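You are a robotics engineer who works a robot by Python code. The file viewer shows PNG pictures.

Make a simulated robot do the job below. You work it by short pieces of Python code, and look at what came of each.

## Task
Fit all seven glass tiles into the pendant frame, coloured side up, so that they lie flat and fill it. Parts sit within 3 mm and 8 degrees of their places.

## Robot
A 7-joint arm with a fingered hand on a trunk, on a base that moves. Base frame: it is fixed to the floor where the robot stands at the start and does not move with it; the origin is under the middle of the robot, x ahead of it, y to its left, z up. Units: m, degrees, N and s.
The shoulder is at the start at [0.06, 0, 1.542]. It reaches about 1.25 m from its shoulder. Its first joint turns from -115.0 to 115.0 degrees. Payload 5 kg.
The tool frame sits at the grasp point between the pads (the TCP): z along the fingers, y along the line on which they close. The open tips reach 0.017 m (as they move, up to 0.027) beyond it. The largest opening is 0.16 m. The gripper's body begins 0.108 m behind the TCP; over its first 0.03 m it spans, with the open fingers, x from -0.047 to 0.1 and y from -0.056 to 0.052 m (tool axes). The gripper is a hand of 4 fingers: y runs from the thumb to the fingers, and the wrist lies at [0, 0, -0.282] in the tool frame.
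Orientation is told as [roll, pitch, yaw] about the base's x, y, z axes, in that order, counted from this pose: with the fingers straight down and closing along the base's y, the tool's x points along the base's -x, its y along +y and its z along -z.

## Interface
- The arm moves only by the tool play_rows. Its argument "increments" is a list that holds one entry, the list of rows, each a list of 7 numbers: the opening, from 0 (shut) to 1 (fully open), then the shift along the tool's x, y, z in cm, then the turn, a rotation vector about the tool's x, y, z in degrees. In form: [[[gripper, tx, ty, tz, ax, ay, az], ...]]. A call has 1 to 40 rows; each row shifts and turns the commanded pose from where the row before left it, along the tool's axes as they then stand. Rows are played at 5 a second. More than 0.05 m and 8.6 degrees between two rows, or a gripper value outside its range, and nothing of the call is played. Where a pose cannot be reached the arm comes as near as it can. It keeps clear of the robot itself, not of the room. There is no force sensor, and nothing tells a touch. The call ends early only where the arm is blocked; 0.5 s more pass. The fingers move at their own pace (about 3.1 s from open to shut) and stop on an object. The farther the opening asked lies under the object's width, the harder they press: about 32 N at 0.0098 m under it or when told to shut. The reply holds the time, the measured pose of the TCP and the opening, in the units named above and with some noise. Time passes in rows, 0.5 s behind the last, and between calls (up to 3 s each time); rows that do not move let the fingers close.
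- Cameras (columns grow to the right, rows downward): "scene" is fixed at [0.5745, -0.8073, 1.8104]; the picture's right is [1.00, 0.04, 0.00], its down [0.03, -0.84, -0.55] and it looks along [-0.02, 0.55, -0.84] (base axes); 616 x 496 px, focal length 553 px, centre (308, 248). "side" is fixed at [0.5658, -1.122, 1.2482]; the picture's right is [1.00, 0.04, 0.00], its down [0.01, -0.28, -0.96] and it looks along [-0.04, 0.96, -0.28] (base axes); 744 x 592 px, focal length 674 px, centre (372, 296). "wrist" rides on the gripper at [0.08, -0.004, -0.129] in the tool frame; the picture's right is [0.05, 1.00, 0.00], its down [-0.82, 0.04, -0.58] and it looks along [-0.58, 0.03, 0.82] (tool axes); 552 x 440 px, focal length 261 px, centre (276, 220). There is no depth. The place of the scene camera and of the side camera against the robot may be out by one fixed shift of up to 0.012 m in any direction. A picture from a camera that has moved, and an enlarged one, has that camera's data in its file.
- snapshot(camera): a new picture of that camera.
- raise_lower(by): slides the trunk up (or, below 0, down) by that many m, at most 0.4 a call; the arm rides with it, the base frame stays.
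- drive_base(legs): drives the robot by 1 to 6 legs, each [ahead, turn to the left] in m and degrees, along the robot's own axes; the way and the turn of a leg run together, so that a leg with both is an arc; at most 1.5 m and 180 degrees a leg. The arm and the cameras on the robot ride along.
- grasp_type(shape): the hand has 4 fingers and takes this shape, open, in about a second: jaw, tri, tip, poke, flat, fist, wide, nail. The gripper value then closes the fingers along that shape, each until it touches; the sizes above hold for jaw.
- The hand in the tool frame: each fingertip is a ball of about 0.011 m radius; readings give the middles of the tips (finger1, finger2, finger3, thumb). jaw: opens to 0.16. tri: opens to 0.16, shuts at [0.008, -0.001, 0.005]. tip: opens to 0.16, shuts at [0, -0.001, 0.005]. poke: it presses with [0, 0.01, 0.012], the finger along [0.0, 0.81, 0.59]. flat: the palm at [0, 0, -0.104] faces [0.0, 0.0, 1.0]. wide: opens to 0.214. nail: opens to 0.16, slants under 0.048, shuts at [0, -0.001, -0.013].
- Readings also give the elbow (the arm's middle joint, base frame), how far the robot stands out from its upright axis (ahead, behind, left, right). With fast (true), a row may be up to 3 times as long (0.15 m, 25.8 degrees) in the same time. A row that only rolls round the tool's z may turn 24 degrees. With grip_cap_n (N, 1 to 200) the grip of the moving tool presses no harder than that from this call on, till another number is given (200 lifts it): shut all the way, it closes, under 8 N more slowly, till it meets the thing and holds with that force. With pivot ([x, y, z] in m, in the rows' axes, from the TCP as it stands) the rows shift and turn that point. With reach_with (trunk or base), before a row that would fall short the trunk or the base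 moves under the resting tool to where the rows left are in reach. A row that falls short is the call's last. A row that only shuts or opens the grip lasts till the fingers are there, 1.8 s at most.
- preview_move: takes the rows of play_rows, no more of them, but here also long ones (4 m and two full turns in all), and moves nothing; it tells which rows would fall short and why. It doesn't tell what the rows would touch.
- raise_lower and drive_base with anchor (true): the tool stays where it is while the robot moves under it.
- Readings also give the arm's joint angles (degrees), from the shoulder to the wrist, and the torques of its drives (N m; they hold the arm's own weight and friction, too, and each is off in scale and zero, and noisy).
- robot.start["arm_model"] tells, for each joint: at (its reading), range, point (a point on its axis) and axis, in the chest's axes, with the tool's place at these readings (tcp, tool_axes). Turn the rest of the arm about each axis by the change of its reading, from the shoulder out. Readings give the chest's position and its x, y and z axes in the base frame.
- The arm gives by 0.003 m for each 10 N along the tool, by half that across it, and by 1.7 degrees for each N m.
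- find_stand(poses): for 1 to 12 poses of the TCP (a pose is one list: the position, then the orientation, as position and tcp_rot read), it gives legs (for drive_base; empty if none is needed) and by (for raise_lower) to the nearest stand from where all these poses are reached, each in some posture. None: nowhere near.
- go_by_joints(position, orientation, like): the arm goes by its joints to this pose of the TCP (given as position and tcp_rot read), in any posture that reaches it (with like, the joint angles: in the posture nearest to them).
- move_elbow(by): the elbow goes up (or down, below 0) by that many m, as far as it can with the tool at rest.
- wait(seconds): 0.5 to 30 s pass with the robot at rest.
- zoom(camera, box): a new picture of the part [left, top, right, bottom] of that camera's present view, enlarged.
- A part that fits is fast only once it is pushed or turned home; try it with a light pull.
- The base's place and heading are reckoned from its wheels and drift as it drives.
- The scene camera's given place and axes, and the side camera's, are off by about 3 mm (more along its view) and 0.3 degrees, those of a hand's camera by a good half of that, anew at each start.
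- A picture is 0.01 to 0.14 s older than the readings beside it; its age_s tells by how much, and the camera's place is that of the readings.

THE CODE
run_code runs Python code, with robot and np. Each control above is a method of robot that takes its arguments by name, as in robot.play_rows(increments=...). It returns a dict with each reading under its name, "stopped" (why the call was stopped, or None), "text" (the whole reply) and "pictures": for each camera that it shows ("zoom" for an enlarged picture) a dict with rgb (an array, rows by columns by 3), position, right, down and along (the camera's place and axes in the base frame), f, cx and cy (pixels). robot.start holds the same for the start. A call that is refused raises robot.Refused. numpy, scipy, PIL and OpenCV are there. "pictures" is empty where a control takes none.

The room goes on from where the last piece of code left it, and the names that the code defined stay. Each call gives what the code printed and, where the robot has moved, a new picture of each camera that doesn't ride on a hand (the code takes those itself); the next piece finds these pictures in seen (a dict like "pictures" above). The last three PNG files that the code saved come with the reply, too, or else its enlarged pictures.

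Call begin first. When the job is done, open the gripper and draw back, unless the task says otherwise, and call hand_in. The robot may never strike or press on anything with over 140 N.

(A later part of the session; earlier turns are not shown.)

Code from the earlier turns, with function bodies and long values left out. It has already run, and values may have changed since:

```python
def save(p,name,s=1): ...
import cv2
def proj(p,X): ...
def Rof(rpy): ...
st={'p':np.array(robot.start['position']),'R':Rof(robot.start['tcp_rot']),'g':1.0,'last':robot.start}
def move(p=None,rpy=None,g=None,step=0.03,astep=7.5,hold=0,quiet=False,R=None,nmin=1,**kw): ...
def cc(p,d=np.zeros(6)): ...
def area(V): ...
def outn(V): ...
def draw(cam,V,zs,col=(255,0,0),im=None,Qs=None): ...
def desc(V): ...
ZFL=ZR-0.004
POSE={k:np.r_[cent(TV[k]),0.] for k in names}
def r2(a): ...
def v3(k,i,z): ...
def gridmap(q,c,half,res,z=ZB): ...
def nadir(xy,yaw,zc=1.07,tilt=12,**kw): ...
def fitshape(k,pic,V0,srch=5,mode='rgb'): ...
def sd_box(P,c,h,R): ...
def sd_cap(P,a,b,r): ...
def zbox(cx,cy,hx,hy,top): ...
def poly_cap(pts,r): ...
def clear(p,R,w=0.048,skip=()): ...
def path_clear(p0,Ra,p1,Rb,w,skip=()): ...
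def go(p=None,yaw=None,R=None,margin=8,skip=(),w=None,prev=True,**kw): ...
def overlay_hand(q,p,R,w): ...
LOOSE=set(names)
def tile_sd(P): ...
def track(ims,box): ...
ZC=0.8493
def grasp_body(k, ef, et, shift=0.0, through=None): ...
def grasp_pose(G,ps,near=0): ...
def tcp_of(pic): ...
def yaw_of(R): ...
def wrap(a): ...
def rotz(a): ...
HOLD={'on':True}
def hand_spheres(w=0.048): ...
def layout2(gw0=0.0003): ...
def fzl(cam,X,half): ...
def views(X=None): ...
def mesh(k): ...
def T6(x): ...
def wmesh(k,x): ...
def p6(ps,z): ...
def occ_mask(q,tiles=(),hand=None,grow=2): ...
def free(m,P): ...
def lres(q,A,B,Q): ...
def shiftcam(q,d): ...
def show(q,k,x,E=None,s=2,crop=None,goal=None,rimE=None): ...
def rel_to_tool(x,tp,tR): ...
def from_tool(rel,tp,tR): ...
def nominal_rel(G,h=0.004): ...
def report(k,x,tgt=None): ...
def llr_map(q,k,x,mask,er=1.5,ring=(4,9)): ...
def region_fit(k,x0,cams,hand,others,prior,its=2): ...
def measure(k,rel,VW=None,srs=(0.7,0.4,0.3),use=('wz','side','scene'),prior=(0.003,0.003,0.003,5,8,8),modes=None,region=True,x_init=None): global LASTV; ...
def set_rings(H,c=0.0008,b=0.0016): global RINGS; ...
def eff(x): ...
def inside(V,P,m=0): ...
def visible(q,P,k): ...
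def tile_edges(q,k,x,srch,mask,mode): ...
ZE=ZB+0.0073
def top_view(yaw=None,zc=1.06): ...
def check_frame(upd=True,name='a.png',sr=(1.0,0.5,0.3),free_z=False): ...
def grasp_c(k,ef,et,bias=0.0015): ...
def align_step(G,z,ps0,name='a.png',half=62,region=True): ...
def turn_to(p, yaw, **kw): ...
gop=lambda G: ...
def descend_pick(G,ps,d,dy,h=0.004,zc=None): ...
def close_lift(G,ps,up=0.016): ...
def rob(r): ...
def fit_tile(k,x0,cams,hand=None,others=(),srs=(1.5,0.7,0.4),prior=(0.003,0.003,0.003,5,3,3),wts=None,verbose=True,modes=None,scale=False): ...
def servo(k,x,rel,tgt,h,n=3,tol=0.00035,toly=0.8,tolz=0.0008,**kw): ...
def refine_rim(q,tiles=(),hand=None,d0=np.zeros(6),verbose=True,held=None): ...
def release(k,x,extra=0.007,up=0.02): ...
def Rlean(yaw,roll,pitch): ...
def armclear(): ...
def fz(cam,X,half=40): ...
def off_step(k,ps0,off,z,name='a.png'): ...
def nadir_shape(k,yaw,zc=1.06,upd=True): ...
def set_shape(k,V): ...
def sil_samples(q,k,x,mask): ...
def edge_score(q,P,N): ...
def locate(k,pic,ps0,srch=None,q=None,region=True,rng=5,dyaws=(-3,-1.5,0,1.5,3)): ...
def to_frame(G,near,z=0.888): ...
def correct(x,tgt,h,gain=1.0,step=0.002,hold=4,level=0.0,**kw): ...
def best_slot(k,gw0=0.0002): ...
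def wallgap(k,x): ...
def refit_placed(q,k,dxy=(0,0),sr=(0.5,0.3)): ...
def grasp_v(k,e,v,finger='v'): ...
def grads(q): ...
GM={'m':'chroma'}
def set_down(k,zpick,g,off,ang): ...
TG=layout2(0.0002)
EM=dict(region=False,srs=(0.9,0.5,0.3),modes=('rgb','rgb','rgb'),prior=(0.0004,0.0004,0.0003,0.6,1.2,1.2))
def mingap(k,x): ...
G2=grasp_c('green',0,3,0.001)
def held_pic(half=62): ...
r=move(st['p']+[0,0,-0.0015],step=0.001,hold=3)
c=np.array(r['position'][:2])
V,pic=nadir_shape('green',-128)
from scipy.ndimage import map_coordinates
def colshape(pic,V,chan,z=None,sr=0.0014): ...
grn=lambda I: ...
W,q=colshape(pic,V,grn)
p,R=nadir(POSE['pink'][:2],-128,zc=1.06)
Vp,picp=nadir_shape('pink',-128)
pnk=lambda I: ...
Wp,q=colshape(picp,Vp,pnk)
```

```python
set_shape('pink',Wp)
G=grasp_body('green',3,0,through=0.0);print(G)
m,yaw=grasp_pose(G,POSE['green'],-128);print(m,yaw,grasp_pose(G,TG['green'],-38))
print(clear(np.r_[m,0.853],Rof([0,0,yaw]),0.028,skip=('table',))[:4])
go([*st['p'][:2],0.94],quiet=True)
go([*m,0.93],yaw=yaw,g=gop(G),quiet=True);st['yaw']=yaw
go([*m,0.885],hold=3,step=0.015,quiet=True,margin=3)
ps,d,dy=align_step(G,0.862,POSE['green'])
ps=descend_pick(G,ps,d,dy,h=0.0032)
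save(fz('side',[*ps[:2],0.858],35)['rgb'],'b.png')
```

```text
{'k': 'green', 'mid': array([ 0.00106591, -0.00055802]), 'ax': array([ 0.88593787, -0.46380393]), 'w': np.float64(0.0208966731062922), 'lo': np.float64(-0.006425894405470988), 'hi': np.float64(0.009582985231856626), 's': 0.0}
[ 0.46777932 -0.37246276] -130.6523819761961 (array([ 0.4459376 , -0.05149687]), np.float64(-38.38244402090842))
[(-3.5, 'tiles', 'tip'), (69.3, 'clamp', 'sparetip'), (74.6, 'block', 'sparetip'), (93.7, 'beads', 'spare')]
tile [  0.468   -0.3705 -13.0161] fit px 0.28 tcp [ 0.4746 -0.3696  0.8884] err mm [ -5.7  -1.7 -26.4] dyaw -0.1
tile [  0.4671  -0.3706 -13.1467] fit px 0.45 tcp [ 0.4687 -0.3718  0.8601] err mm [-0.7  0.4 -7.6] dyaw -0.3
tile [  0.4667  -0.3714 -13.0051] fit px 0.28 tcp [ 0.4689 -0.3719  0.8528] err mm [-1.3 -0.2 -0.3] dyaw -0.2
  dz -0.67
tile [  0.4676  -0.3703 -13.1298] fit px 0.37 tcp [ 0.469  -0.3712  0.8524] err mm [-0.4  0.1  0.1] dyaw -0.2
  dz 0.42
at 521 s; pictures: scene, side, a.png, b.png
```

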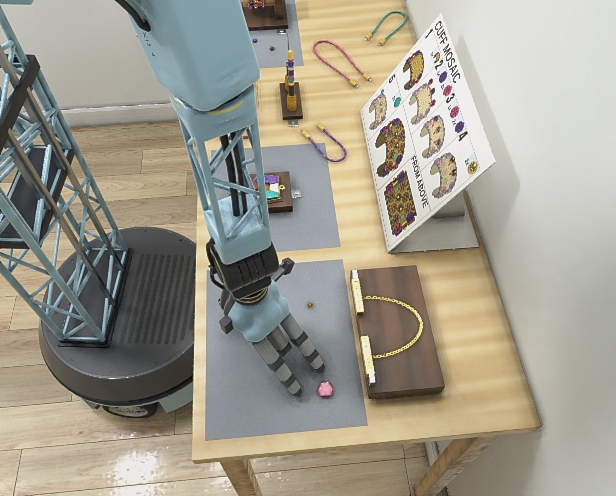

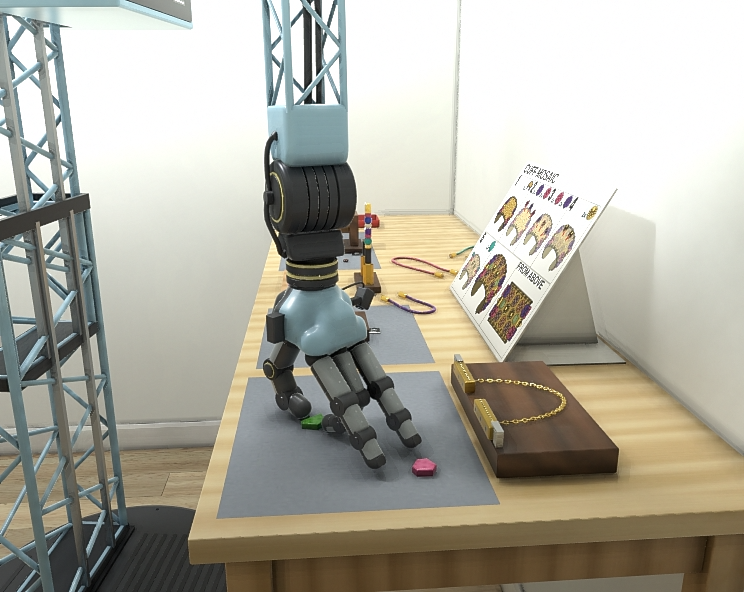

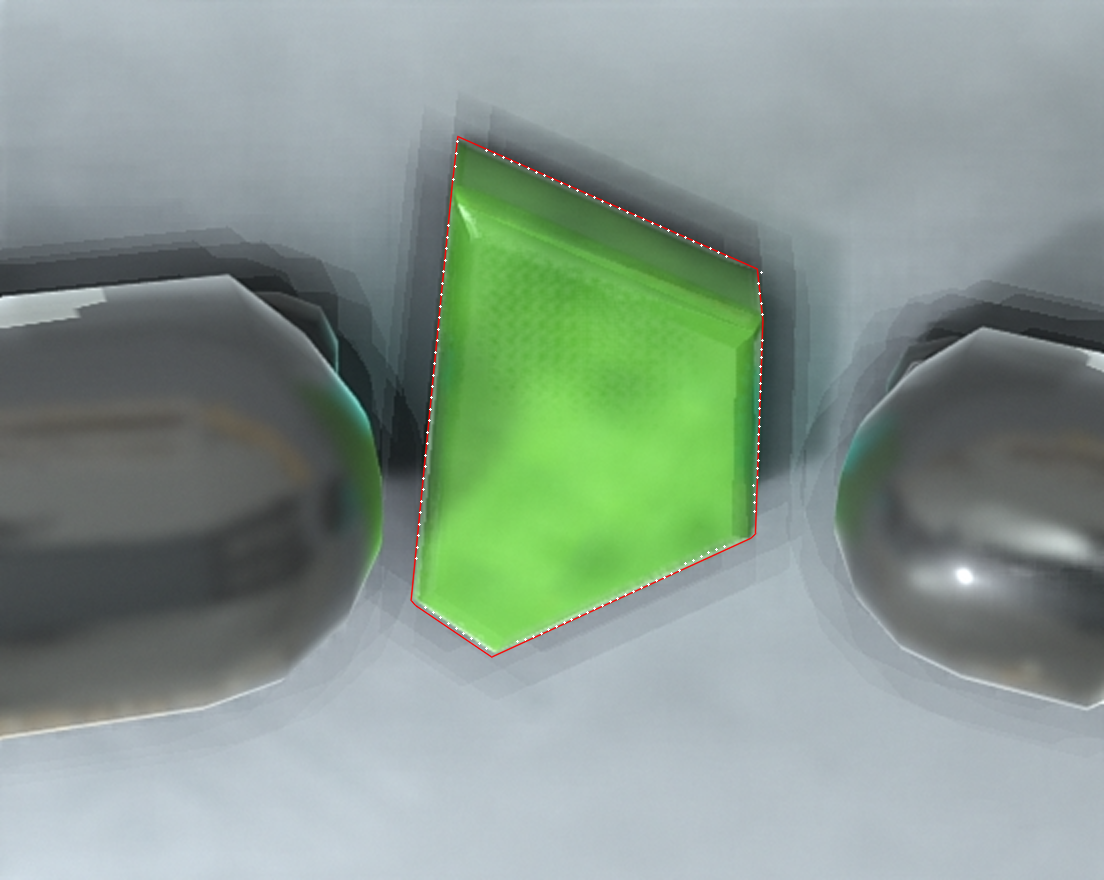

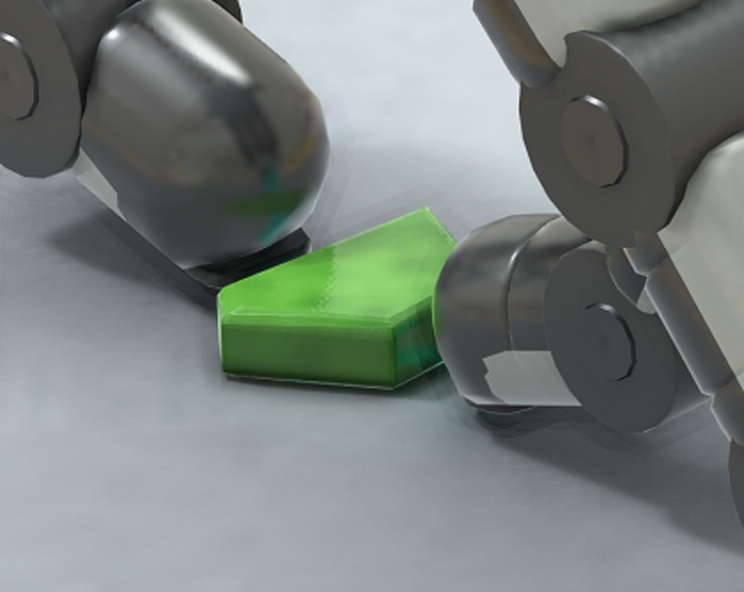

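```python
zpick=st['last']['position'][2];print(zpick)
close_lift(G,ps);LOOSE.discard('green')
save(fz('side',[*ps[:2],0.87],35)['rgb'],'c.png')
```

```text
0.8518
t 523.2 pos [0.4669, -0.3741, 0.8522] rot [-0.1, 0.2, -130.5] w 0.0135 stop None q [42.2, 79.3, -0.3, 99.3, 18.5, 1.5, -20.3]
[[0.0299, 0.116, -0.0082], [0.0002, 0.016, -0.0122], [-0.0302, 0.1165, -0.0075], [-0.0004, -0.0209, -0.0143]]
t 525.0 pos [0.4693, -0.3719, 0.8666] rot [-0.2, 0.2, -130.5] w 0.012 stop None q [42.1, 77.6, -0.5, 100.7, 18.4, 2.0, -20.1]
[[0.0297, 0.1061, -0.0015], [-0.0004, 0.0159, -0.0107], [-0.0296, 0.107, -0.0016], [-0.0004, -0.0209, -0.0143]]
at 525 s; pictures: scene, side, b.png, c.png
```

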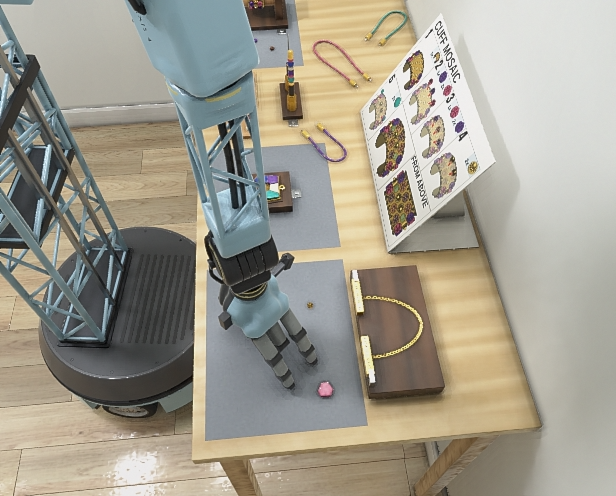

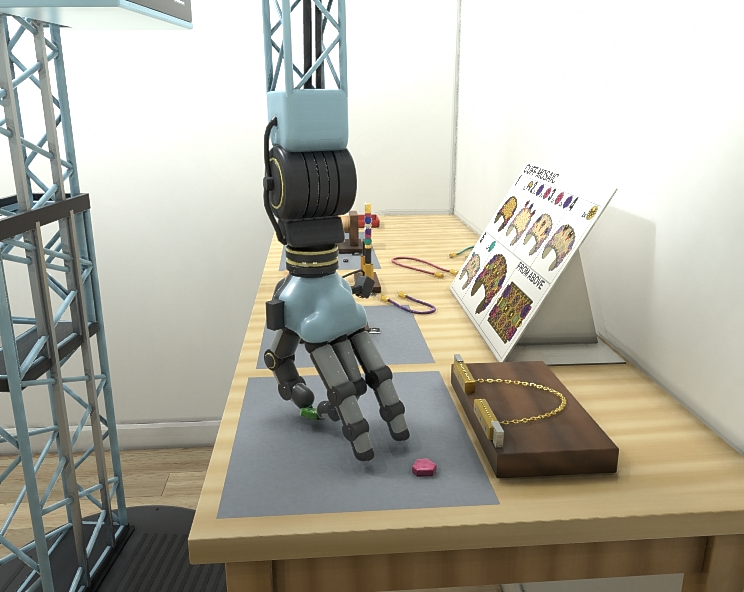

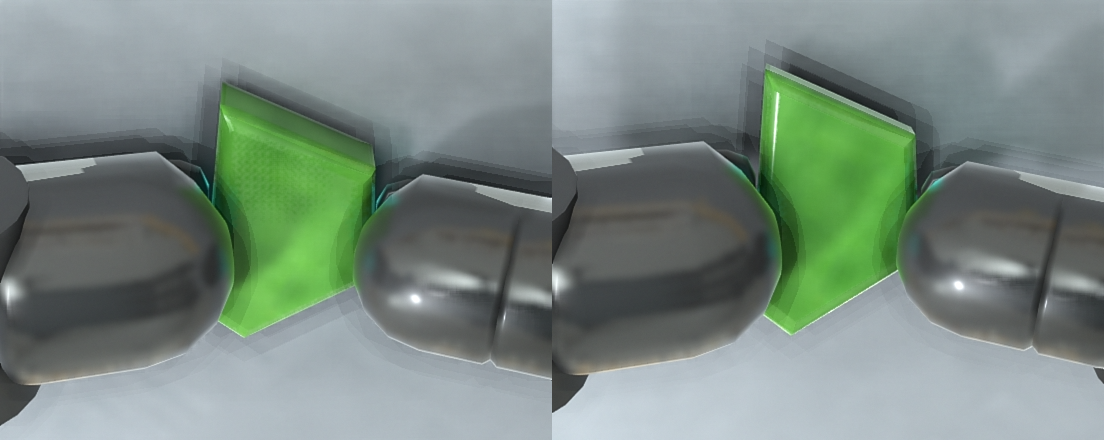

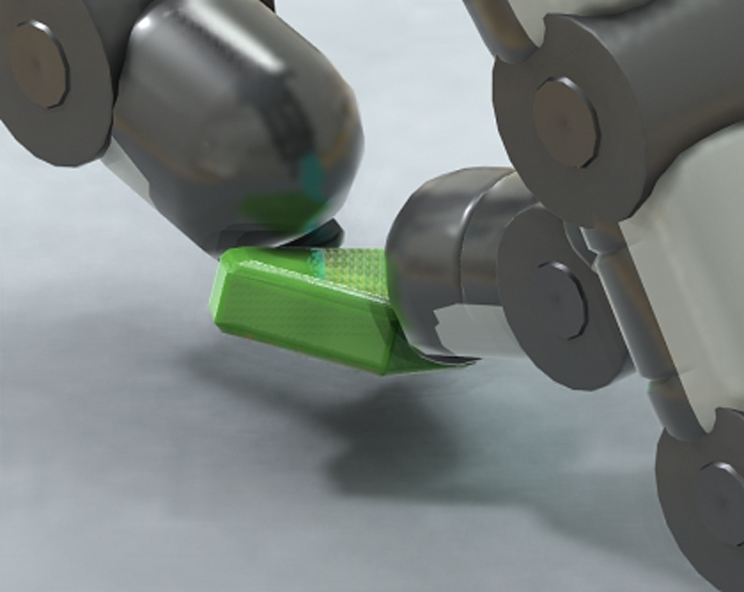

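```python
def put_back(G,zp,ang):
    r=move(st['p']+[0,0,zp+0.009-st['last']['position'][2]],step=0.003,hold=3,grip_cap_n=2,quiet=True)
    r=move(st['p']+[0,0,zp+0.003-st['last']['position'][2]],step=0.0015,hold=3,quiet=True)
    r=move(st['p']+[0,0,min(0,zp+0.001-st['last']['position'][2])],step=0.001,hold=3)
    move(g=gop(G),hold=4,quiet=True);HOLD['on']=False;LOOSE.add(G['k'])
put_back(G,zpick,ps[2])
G=grasp_body('green',3,0,through=-0.0025);print(G, grasp_body('green',3,0,through=0.0025)['w'])
move(st['p']+[0,0,0.006],step=0.003,hold=3,quiet=True)
ps,d,dy=align_step(G,ZC+0.007,ps)
```

```text
t 529.3 pos [0.4673, -0.374, 0.853] rot [0.0, 0.2, -130.5] w 0.013 stop None q [42.3, 79.2, -0.3, 99.4, 18.3, 1.5, -20.1]
{'k': 'green', 'mid': array([-9.35999594e-05, -2.77286710e-03]), 'ax': array([ 0.88593787, -0.46380393]), 'w': np.float64(0.02123366902767532), 'lo': np.float64(-0.006425894405470988), 'hi': np.float64(0.009582985231856626), 's': -0.0025} 0.020559677184909076
tile [  0.4659  -0.3704 -10.912 ] fit px 0.8 tcp [ 0.4679 -0.3723  0.8582] err mm [-2.5 -0.8 -1.9] dyaw 2.1
at 533 s; pictures: scene, side, a.png
```

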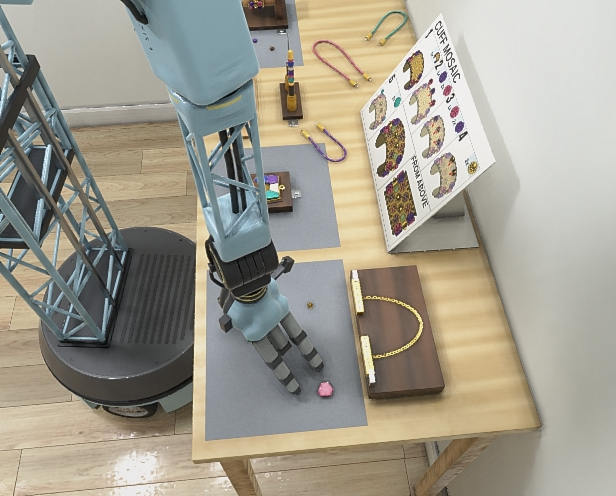

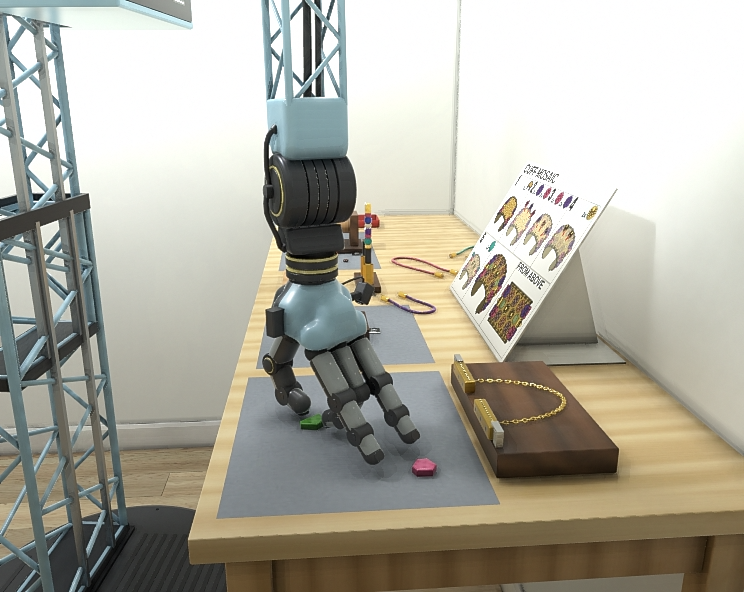

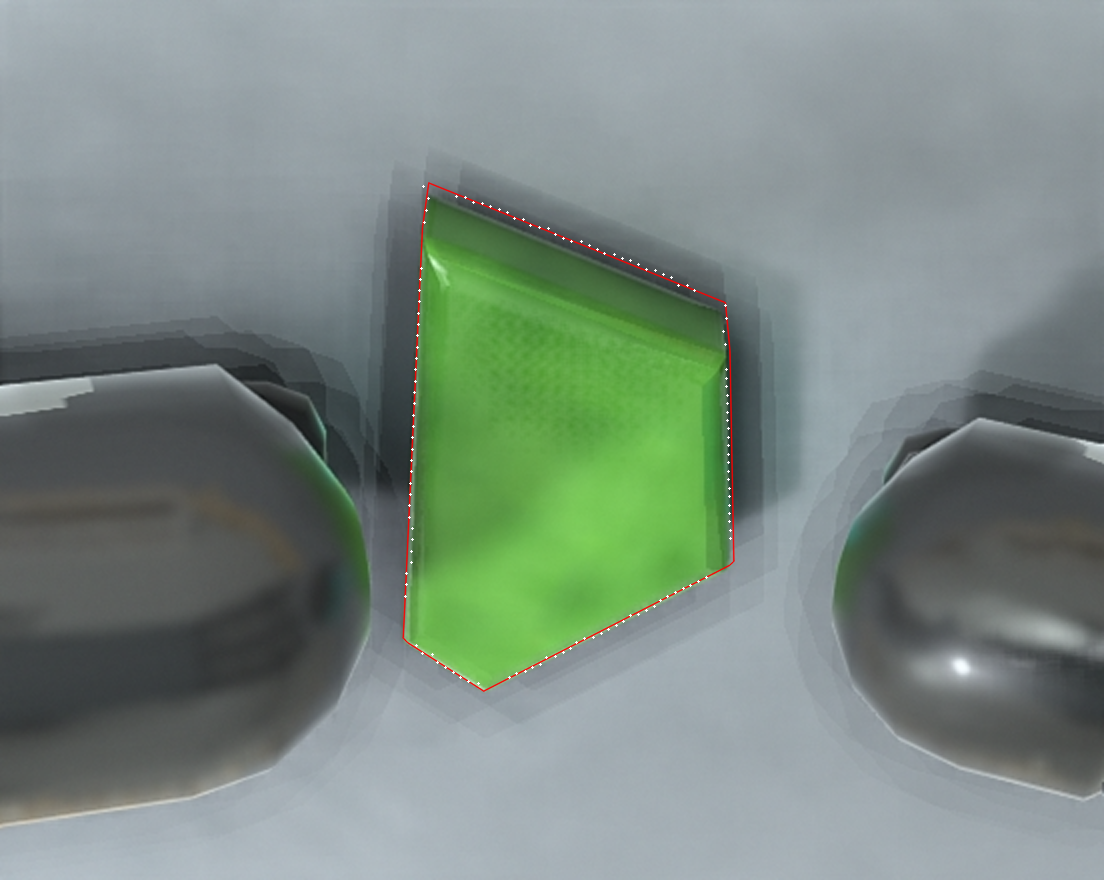

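```python
G=grasp_body('green',3,0,through=0.0035);print(G)
ps,d,dy=align_step(G,ZC+0.007,ps)
ps=descend_pick(G,ps,d,dy,h=0.003)
zpick=st['last']['position'][2];print(zpick)
close_lift(G,ps);LOOSE.discard('green')
save(fz('side',[*ps[:2],0.87],35)['rgb'],'c.png')
```

```text
{'k': 'green', 'mid': array([0.00268922, 0.00254276]), 'ax': array([ 0.88593787, -0.46380393]), 'w': np.float64(0.02042487881635583), 'lo': np.float64(-0.006425894405470988), 'hi': np.float64(0.009582985231856626), 's': 0.0035}
tile [  0.4659  -0.3704 -10.759 ] fit px 0.63 tcp [ 0.4679 -0.3723  0.8582] err mm [ 1.2  3.8 -1.9] dyaw 2.2
tile [  0.4655  -0.3706 -10.7179] fit px 0.36 tcp [ 0.4682 -0.3672  0.856 ] err mm [ 0.4 -1.3 -3.7] dyaw 0.1
tile [  0.4658  -0.3705 -11.3576] fit px 0.87 tcp [ 0.4696 -0.3688  0.8522] err mm [-0.7  0.3  0.1] dyaw -0.6
  dz -0.23
0.8529
t 537.2 pos [0.4697, -0.3705, 0.8529] rot [-0.2, 0.2, -128.5] w 0.0132 stop None q [41.9, 79.2, -0.3, 99.4, 17.4, 1.7, -20.8]
[[0.0302, 0.1153, -0.0078], [0.0, 0.0163, -0.0118], [-0.0305, 0.1199, -0.0107], [0.0002, -0.0211, -0.0141]]
t 539.3 pos [0.4701, -0.3703, 0.8693] rot [-0.2, 0.2, -128.5] w 0.0115 stop None q [41.8, 77.5, -0.4, 100.9, 17.3, 2.0, -20.7]
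[[0.0301, 0.1053, -0.0015], [-0.0003, 0.0163, -0.0109], [-0.0299, 0.11, -0.0031], [0.0002, -0.0211, -0.0141]]
at 539 s; pictures: scene, side, a.png, b.png, c.png
```

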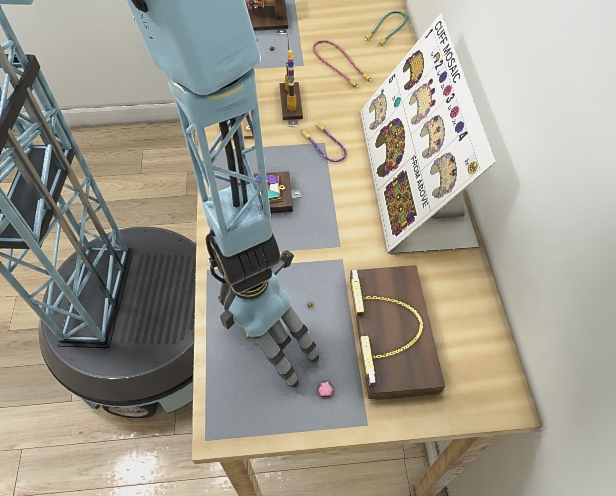

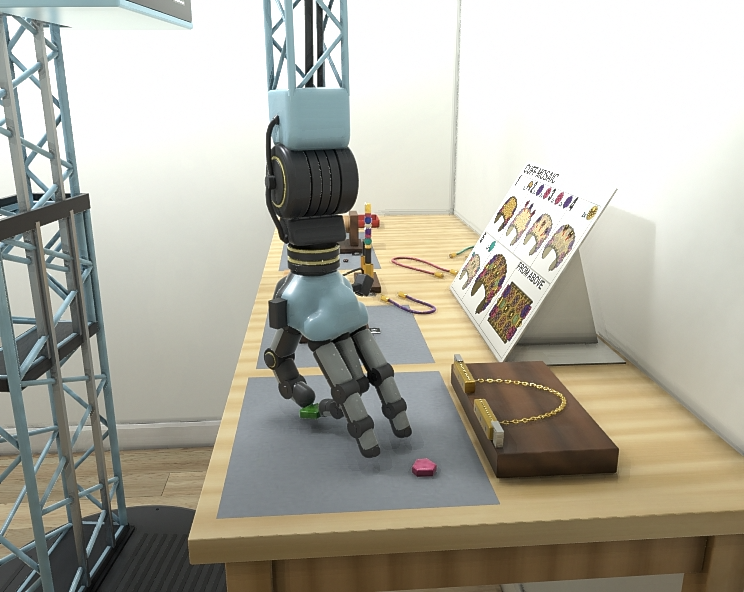

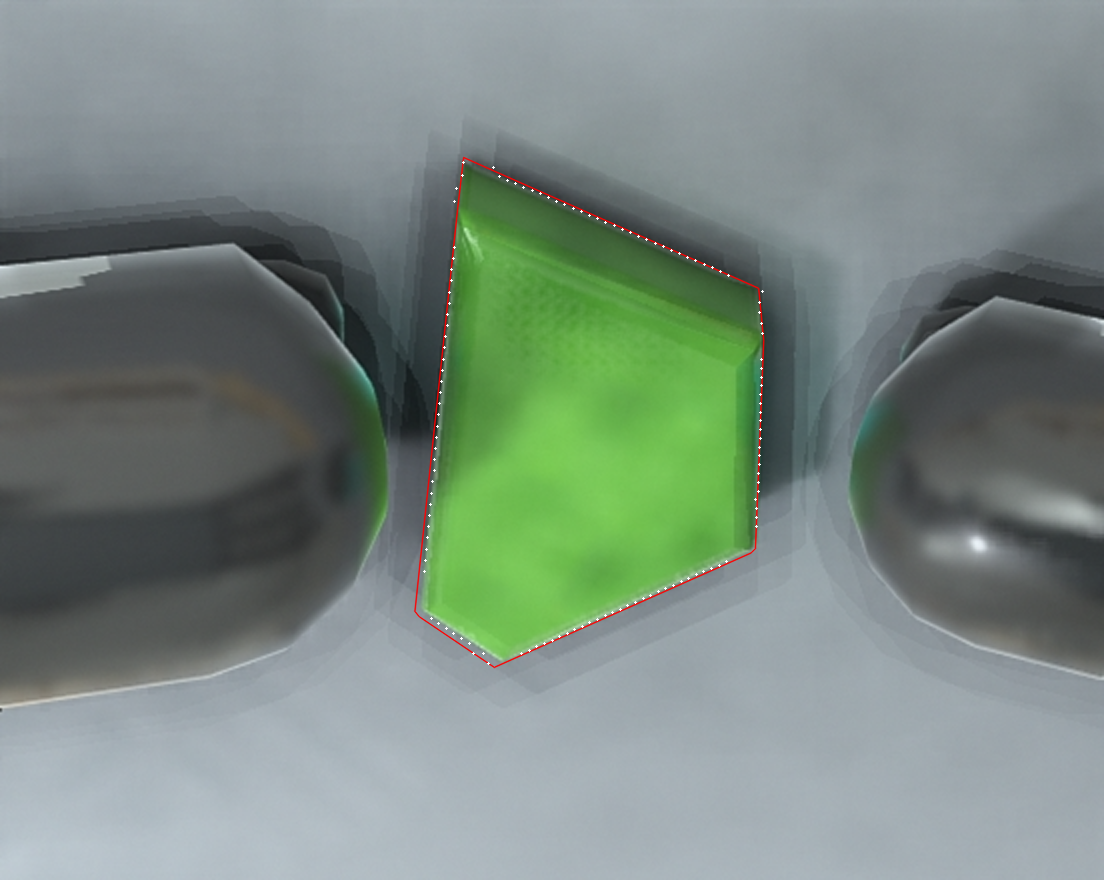

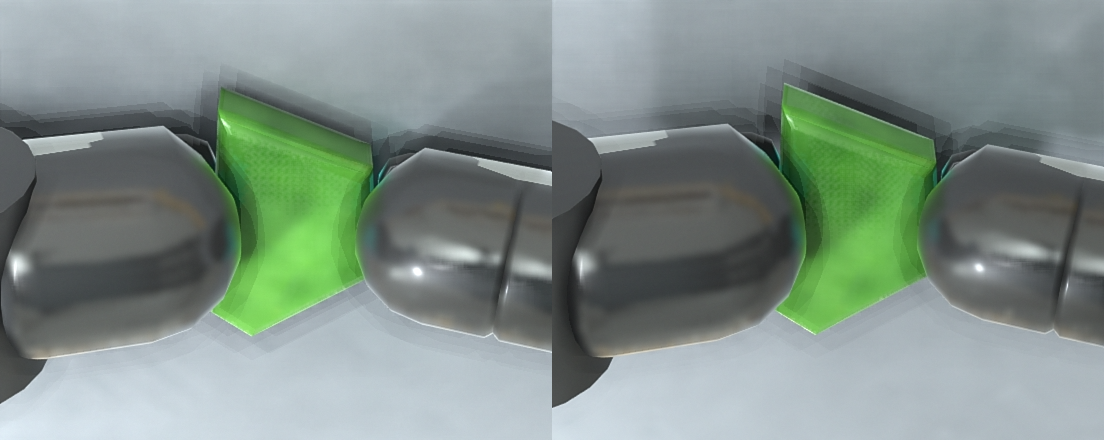

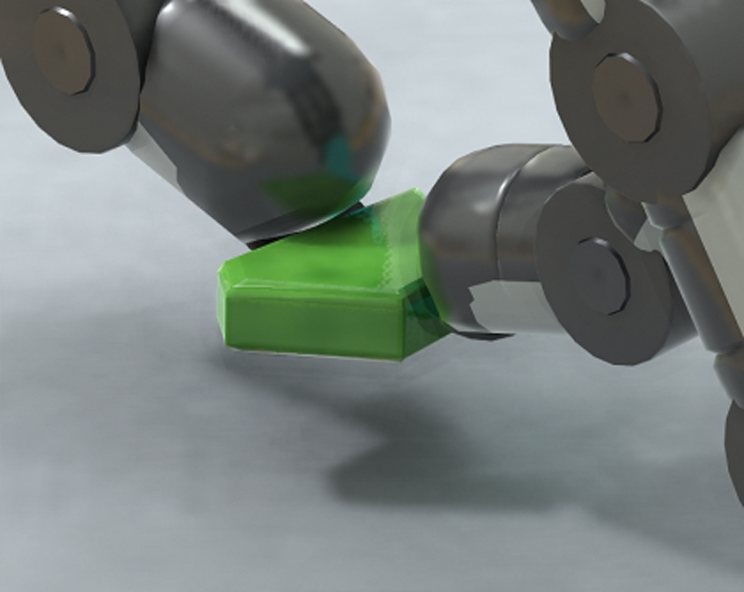

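```python
st['yaw']=yaw_of(st['R']);print(st['yaw'])
m,yaw=grasp_pose(G,TG['green'],-38);print(m,yaw,clear(np.r_[m,0.877],Rof([0,0,yaw]),0.02)[:4])
to_frame(G,-38,z=0.889)
rel=nominal_rel(G,0.0052);rel=(rel[0],rel[1]+[-0.001,-0.002,0]);tgt=TG['green']
print(GM,EM)
x,rel=measure('green',rel)
```

```text
-128.54392146472577
[ 0.44319401 -0.04932369] -38.38244402090842 [(3.0, 'frameblock', 'tip'), (15.5, 'table', 'sparedrop'), (58.8, 'purplecord', 'sparetip'), (87.4, 'beadtray', 'sparetip')]
t 543.9 pos [0.4466, -0.0485, 0.9261] rot [0.1, 0.2, -38.1] w 0.0114 stop None q [5.0, 71.5, -2.0, 125.9, -6.3, -17.4, -51.5]
t 545.5 pos [0.4469, -0.0478, 0.8904] rot [0.1, 0.2, -38.1] w 0.0115 stop None q [5.4, 75.6, -1.6, 122.7, -5.1, -18.4, -52.9]
{'m': 'chroma'} {'region': False, 'srs': (0.9, 0.5, 0.3), 'modes': ('rgb', 'rgb', 'rgb'), 'prior': (0.0004, 0.0004, 0.0003, 0.6, 1.2, 1.2)}
rim: n 131 med px 0.11 d mm [0.66 0.02 0.58] [-0.    0.    0.02]
green: err xy [ 5.08 -1.49] yaw 2.55 above floor 13.46 tilt [-4.  -2.3] wall gaps [1.72, -2.34] | brown [4.97 5.72] | teal [-4.09 -4.96]
green n [73, 37, 27] med mm 0.039 scale -0.0
green: err xy [ 5.32 -1.35] yaw 2.97 above floor 13.39 tilt [-3.4 -4.6] wall gaps [1.87, -2.25] | brown [4.92 5.82] | teal [-4.27 -5.28]
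tcp [ 0.4473 -0.0484  0.8913] in hand mm [-5.87 -2.28  2.73] was [-4.5 -3.2  2.5] turn [-0.1 -5.8 -2.8]
at 546 s; pictures: scene, side, a.png
```

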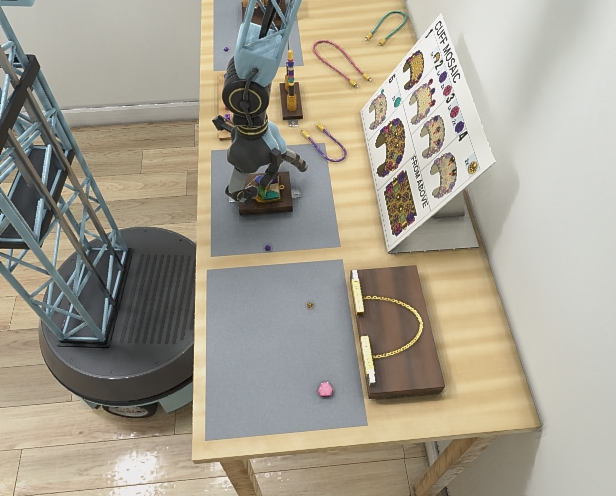

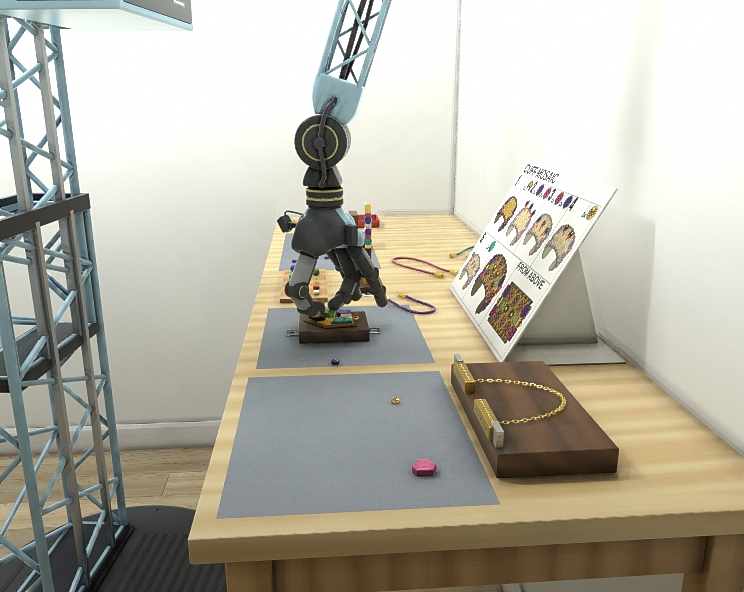

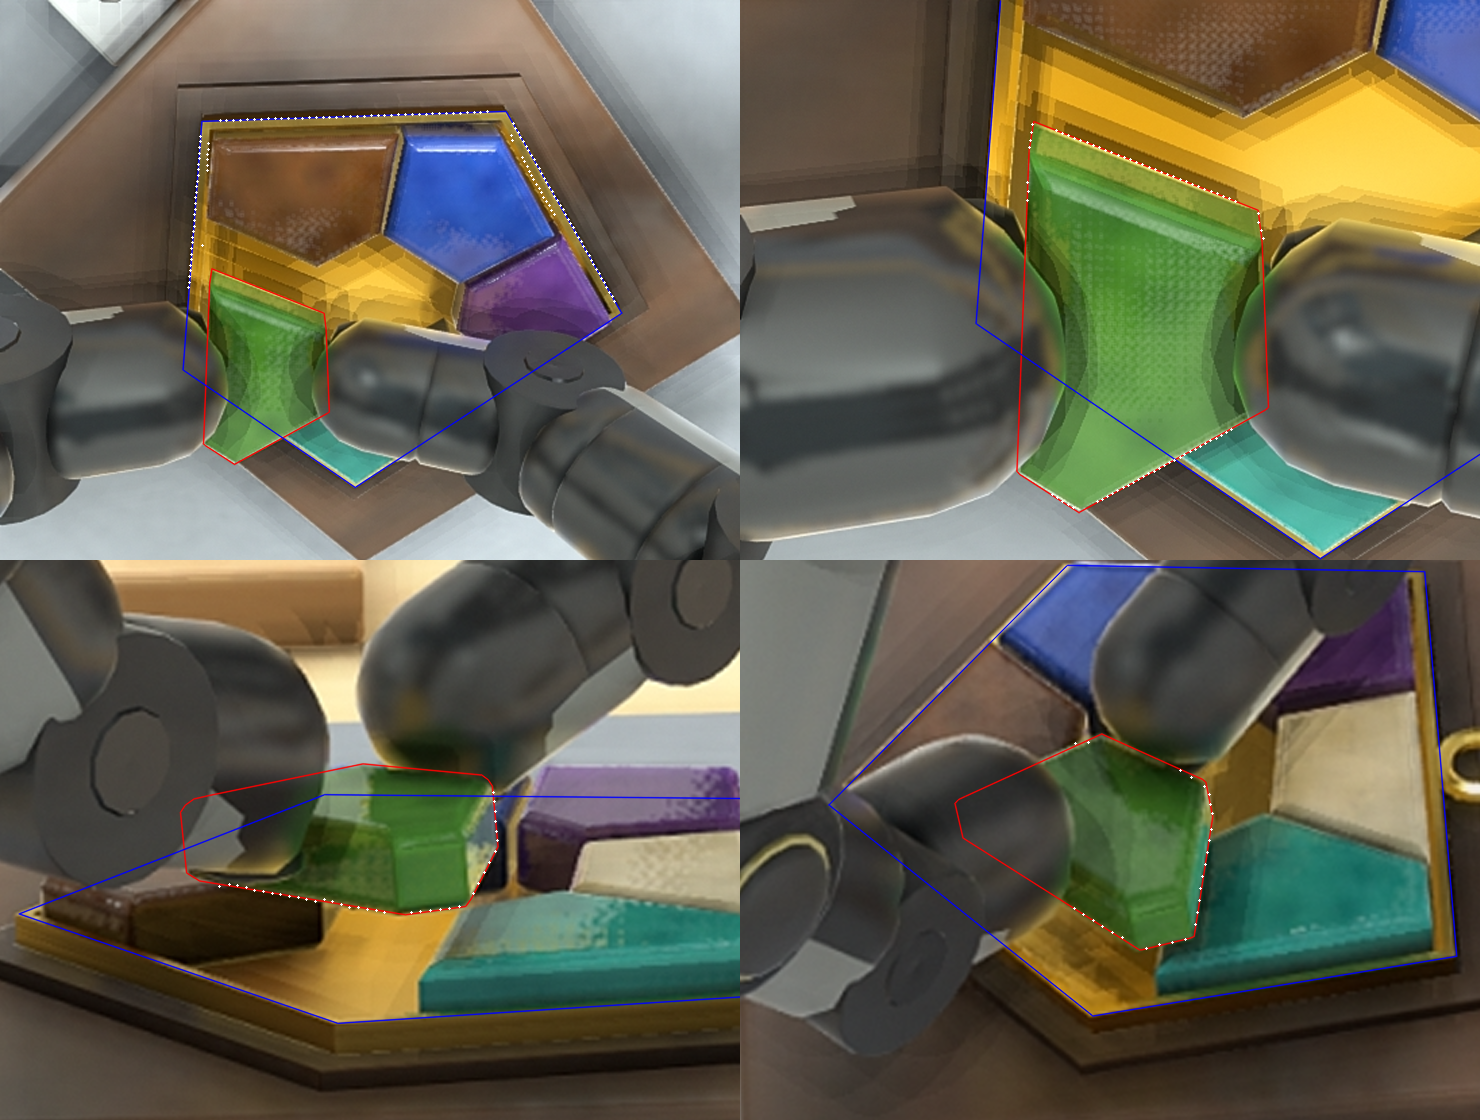

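```python
tgt=TG['green']+[-0.00005,0.00035,0];report('green',p6(tgt,ZFL))
correct(x,tgt,0.0115,level=0.9,step=0.002)
x,rel=measure('green',rel,region=False,srs=(0.9,0.5,0.3))
print(eff(x)[:2]-tgt[:2])
```

```text
green: err xy [-0.05  0.35] yaw 0.00 above floor 0.00 tilt [0. 0.] wall gaps [0.35, 0.6] | brown [1.15 0.97] | teal [0.84 0.86]
  move [-4.87  1.73 -1.35] -2.97
rim: n 112 med px 0.12 d mm [ 1.34 -0.08  1.12] [-0. -0.  0.]
green n [73, 35, 24] med mm 0.034 scale 0.0
green: err xy [ 1.1  -0.24] yaw -0.39 above floor 12.47 tilt [ 1.  -0.4] wall gaps [0.59, -0.3] | brown [2.27 1.95] | teal [-0.41 -0.25]
tcp [ 0.4439 -0.0473  0.8904] in hand mm [-5.57 -2.46  2.28] was [-5.87 -2.28  2.73] turn [-0.9  0.6  0.3]
[ 0.00111503 -0.00067531]
at 547 s; pictures: scene, side, a.png
```

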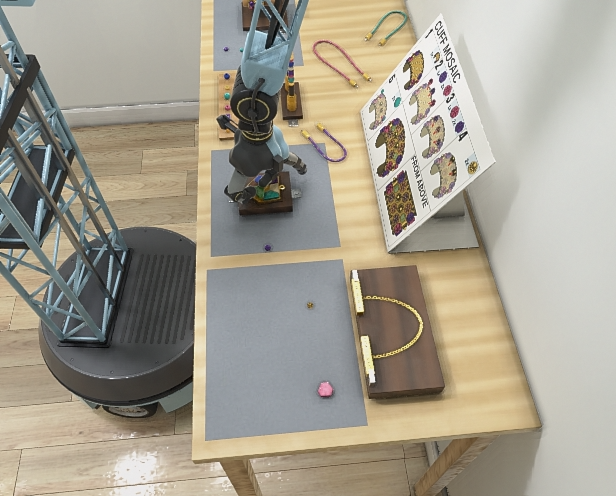

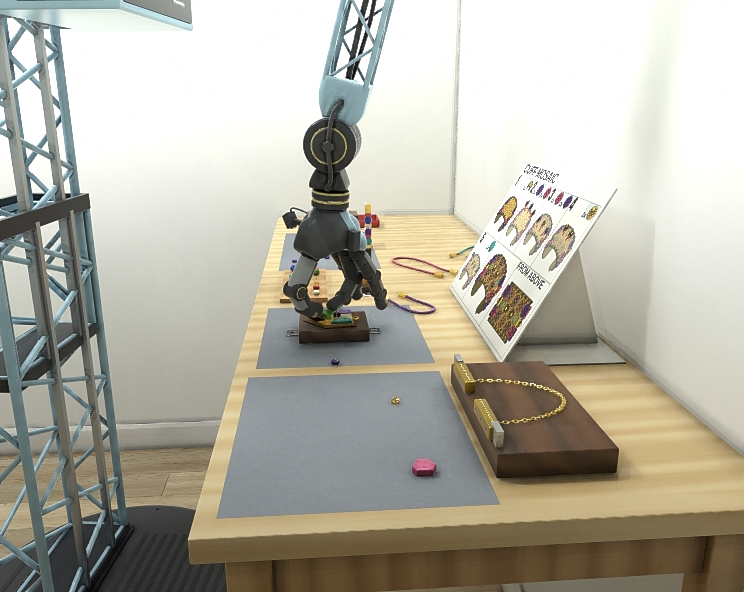

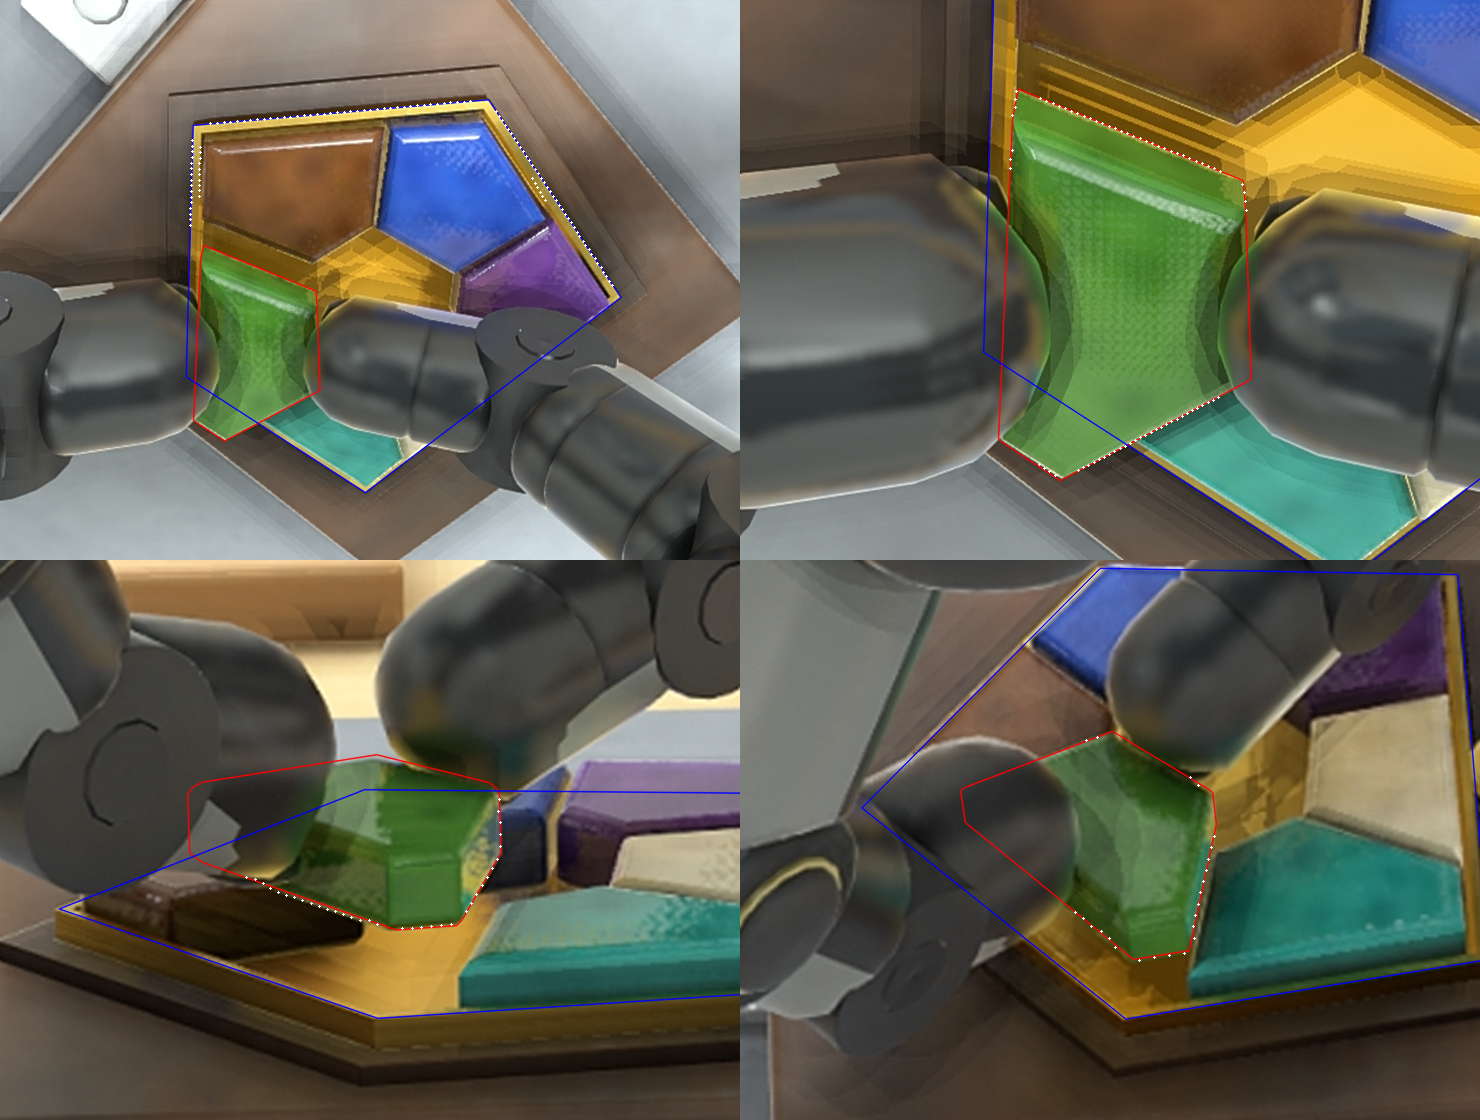

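```python
correct(x,tgt,0.009,level=0.3,step=0.0015)
x,rel=measure('green',rel,region=False,srs=(0.9,0.5,0.3));e=eff(x)[:2]-tgt[:2];print(e)
if np.linalg.norm(e)<0.001:
    correct(x,tgt,0.0055,gain=0.8,step=0.0012)
    x,rel=measure('green',rel,region=False,srs=(0.9,0.5,0.3));print(eff(x)[:2]-tgt[:2])
```

```text
move [-1.16  0.65 -3.49] 0.39
rim: n 112 med px 0.1 d mm [-0.21  0.33  0.62] [ 0.    0.   -0.01]
green n [77, 39, 22] med mm 0.083 scale 0.0
green: err xy [-0.72  1.59] yaw 1.00 above floor 8.26 tilt [-0.3 -3.7] wall gaps [0.57, 2.02] | brown [-0.37 -0.18] | teal [1.71 1.38]
tcp [ 0.4418 -0.0458  0.8868] in hand mm [-5.53 -2.05  2.86] was [-5.57 -2.46  2.28] turn [-1.4 -3.  -0.9]
[-0.00099998  0.0012615 ]
at 549 s; pictures: scene, side, a.png
```

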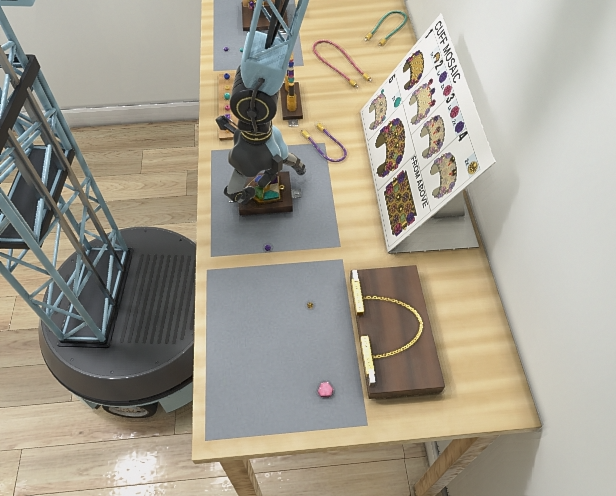

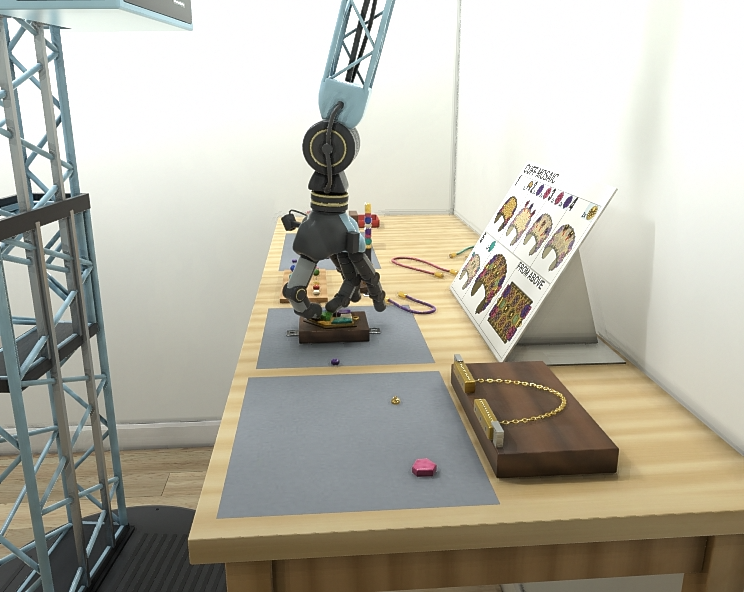

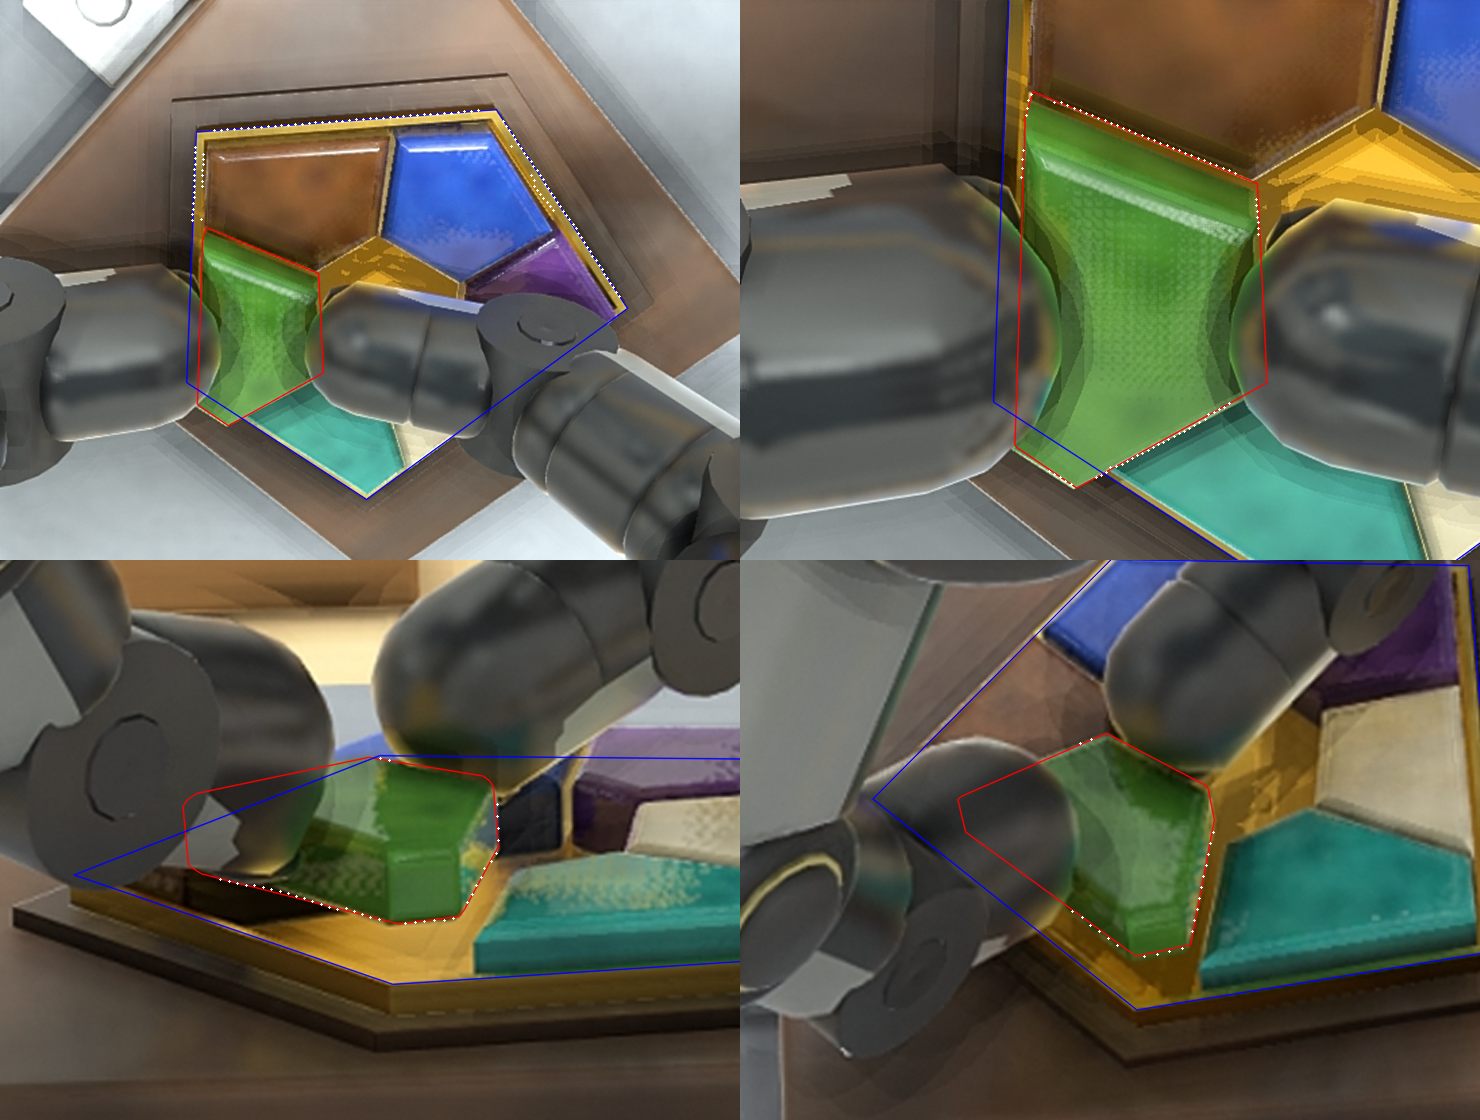

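```python
correct(x,tgt,0.0062,gain=0.55,step=0.001)
x,rel=measure('green',rel,region=False,srs=(0.8,0.5,0.3),prior=(0.002,0.002,0.002,3,3,3));print(eff(x)[:2]-tgt[:2])
```

```text
move [ 0.59 -0.68 -2.06] -0.55
rim: n 112 med px 0.12 d mm [0.49 1.96 0.94] [ 0.01 -0.   -0.02]
green n [74, 33, 24] med mm 0.037 scale -0.0
green: err xy [0.46 0.16] yaw 0.24 above floor 6.12 tilt [ 0.5 -0.9] wall gaps [0.53, 0.32] | brown [1.53 1.44] | teal [0.34 0.28]
tcp [ 0.4431 -0.0469  0.8843] in hand mm [-5.72 -2.32  2.52] was [-5.53 -2.05  2.86] turn [1.2 2.7 0.4]
[ 0.0004269  -0.00022814]
at 550 s; pictures: scene, side, a.png
```

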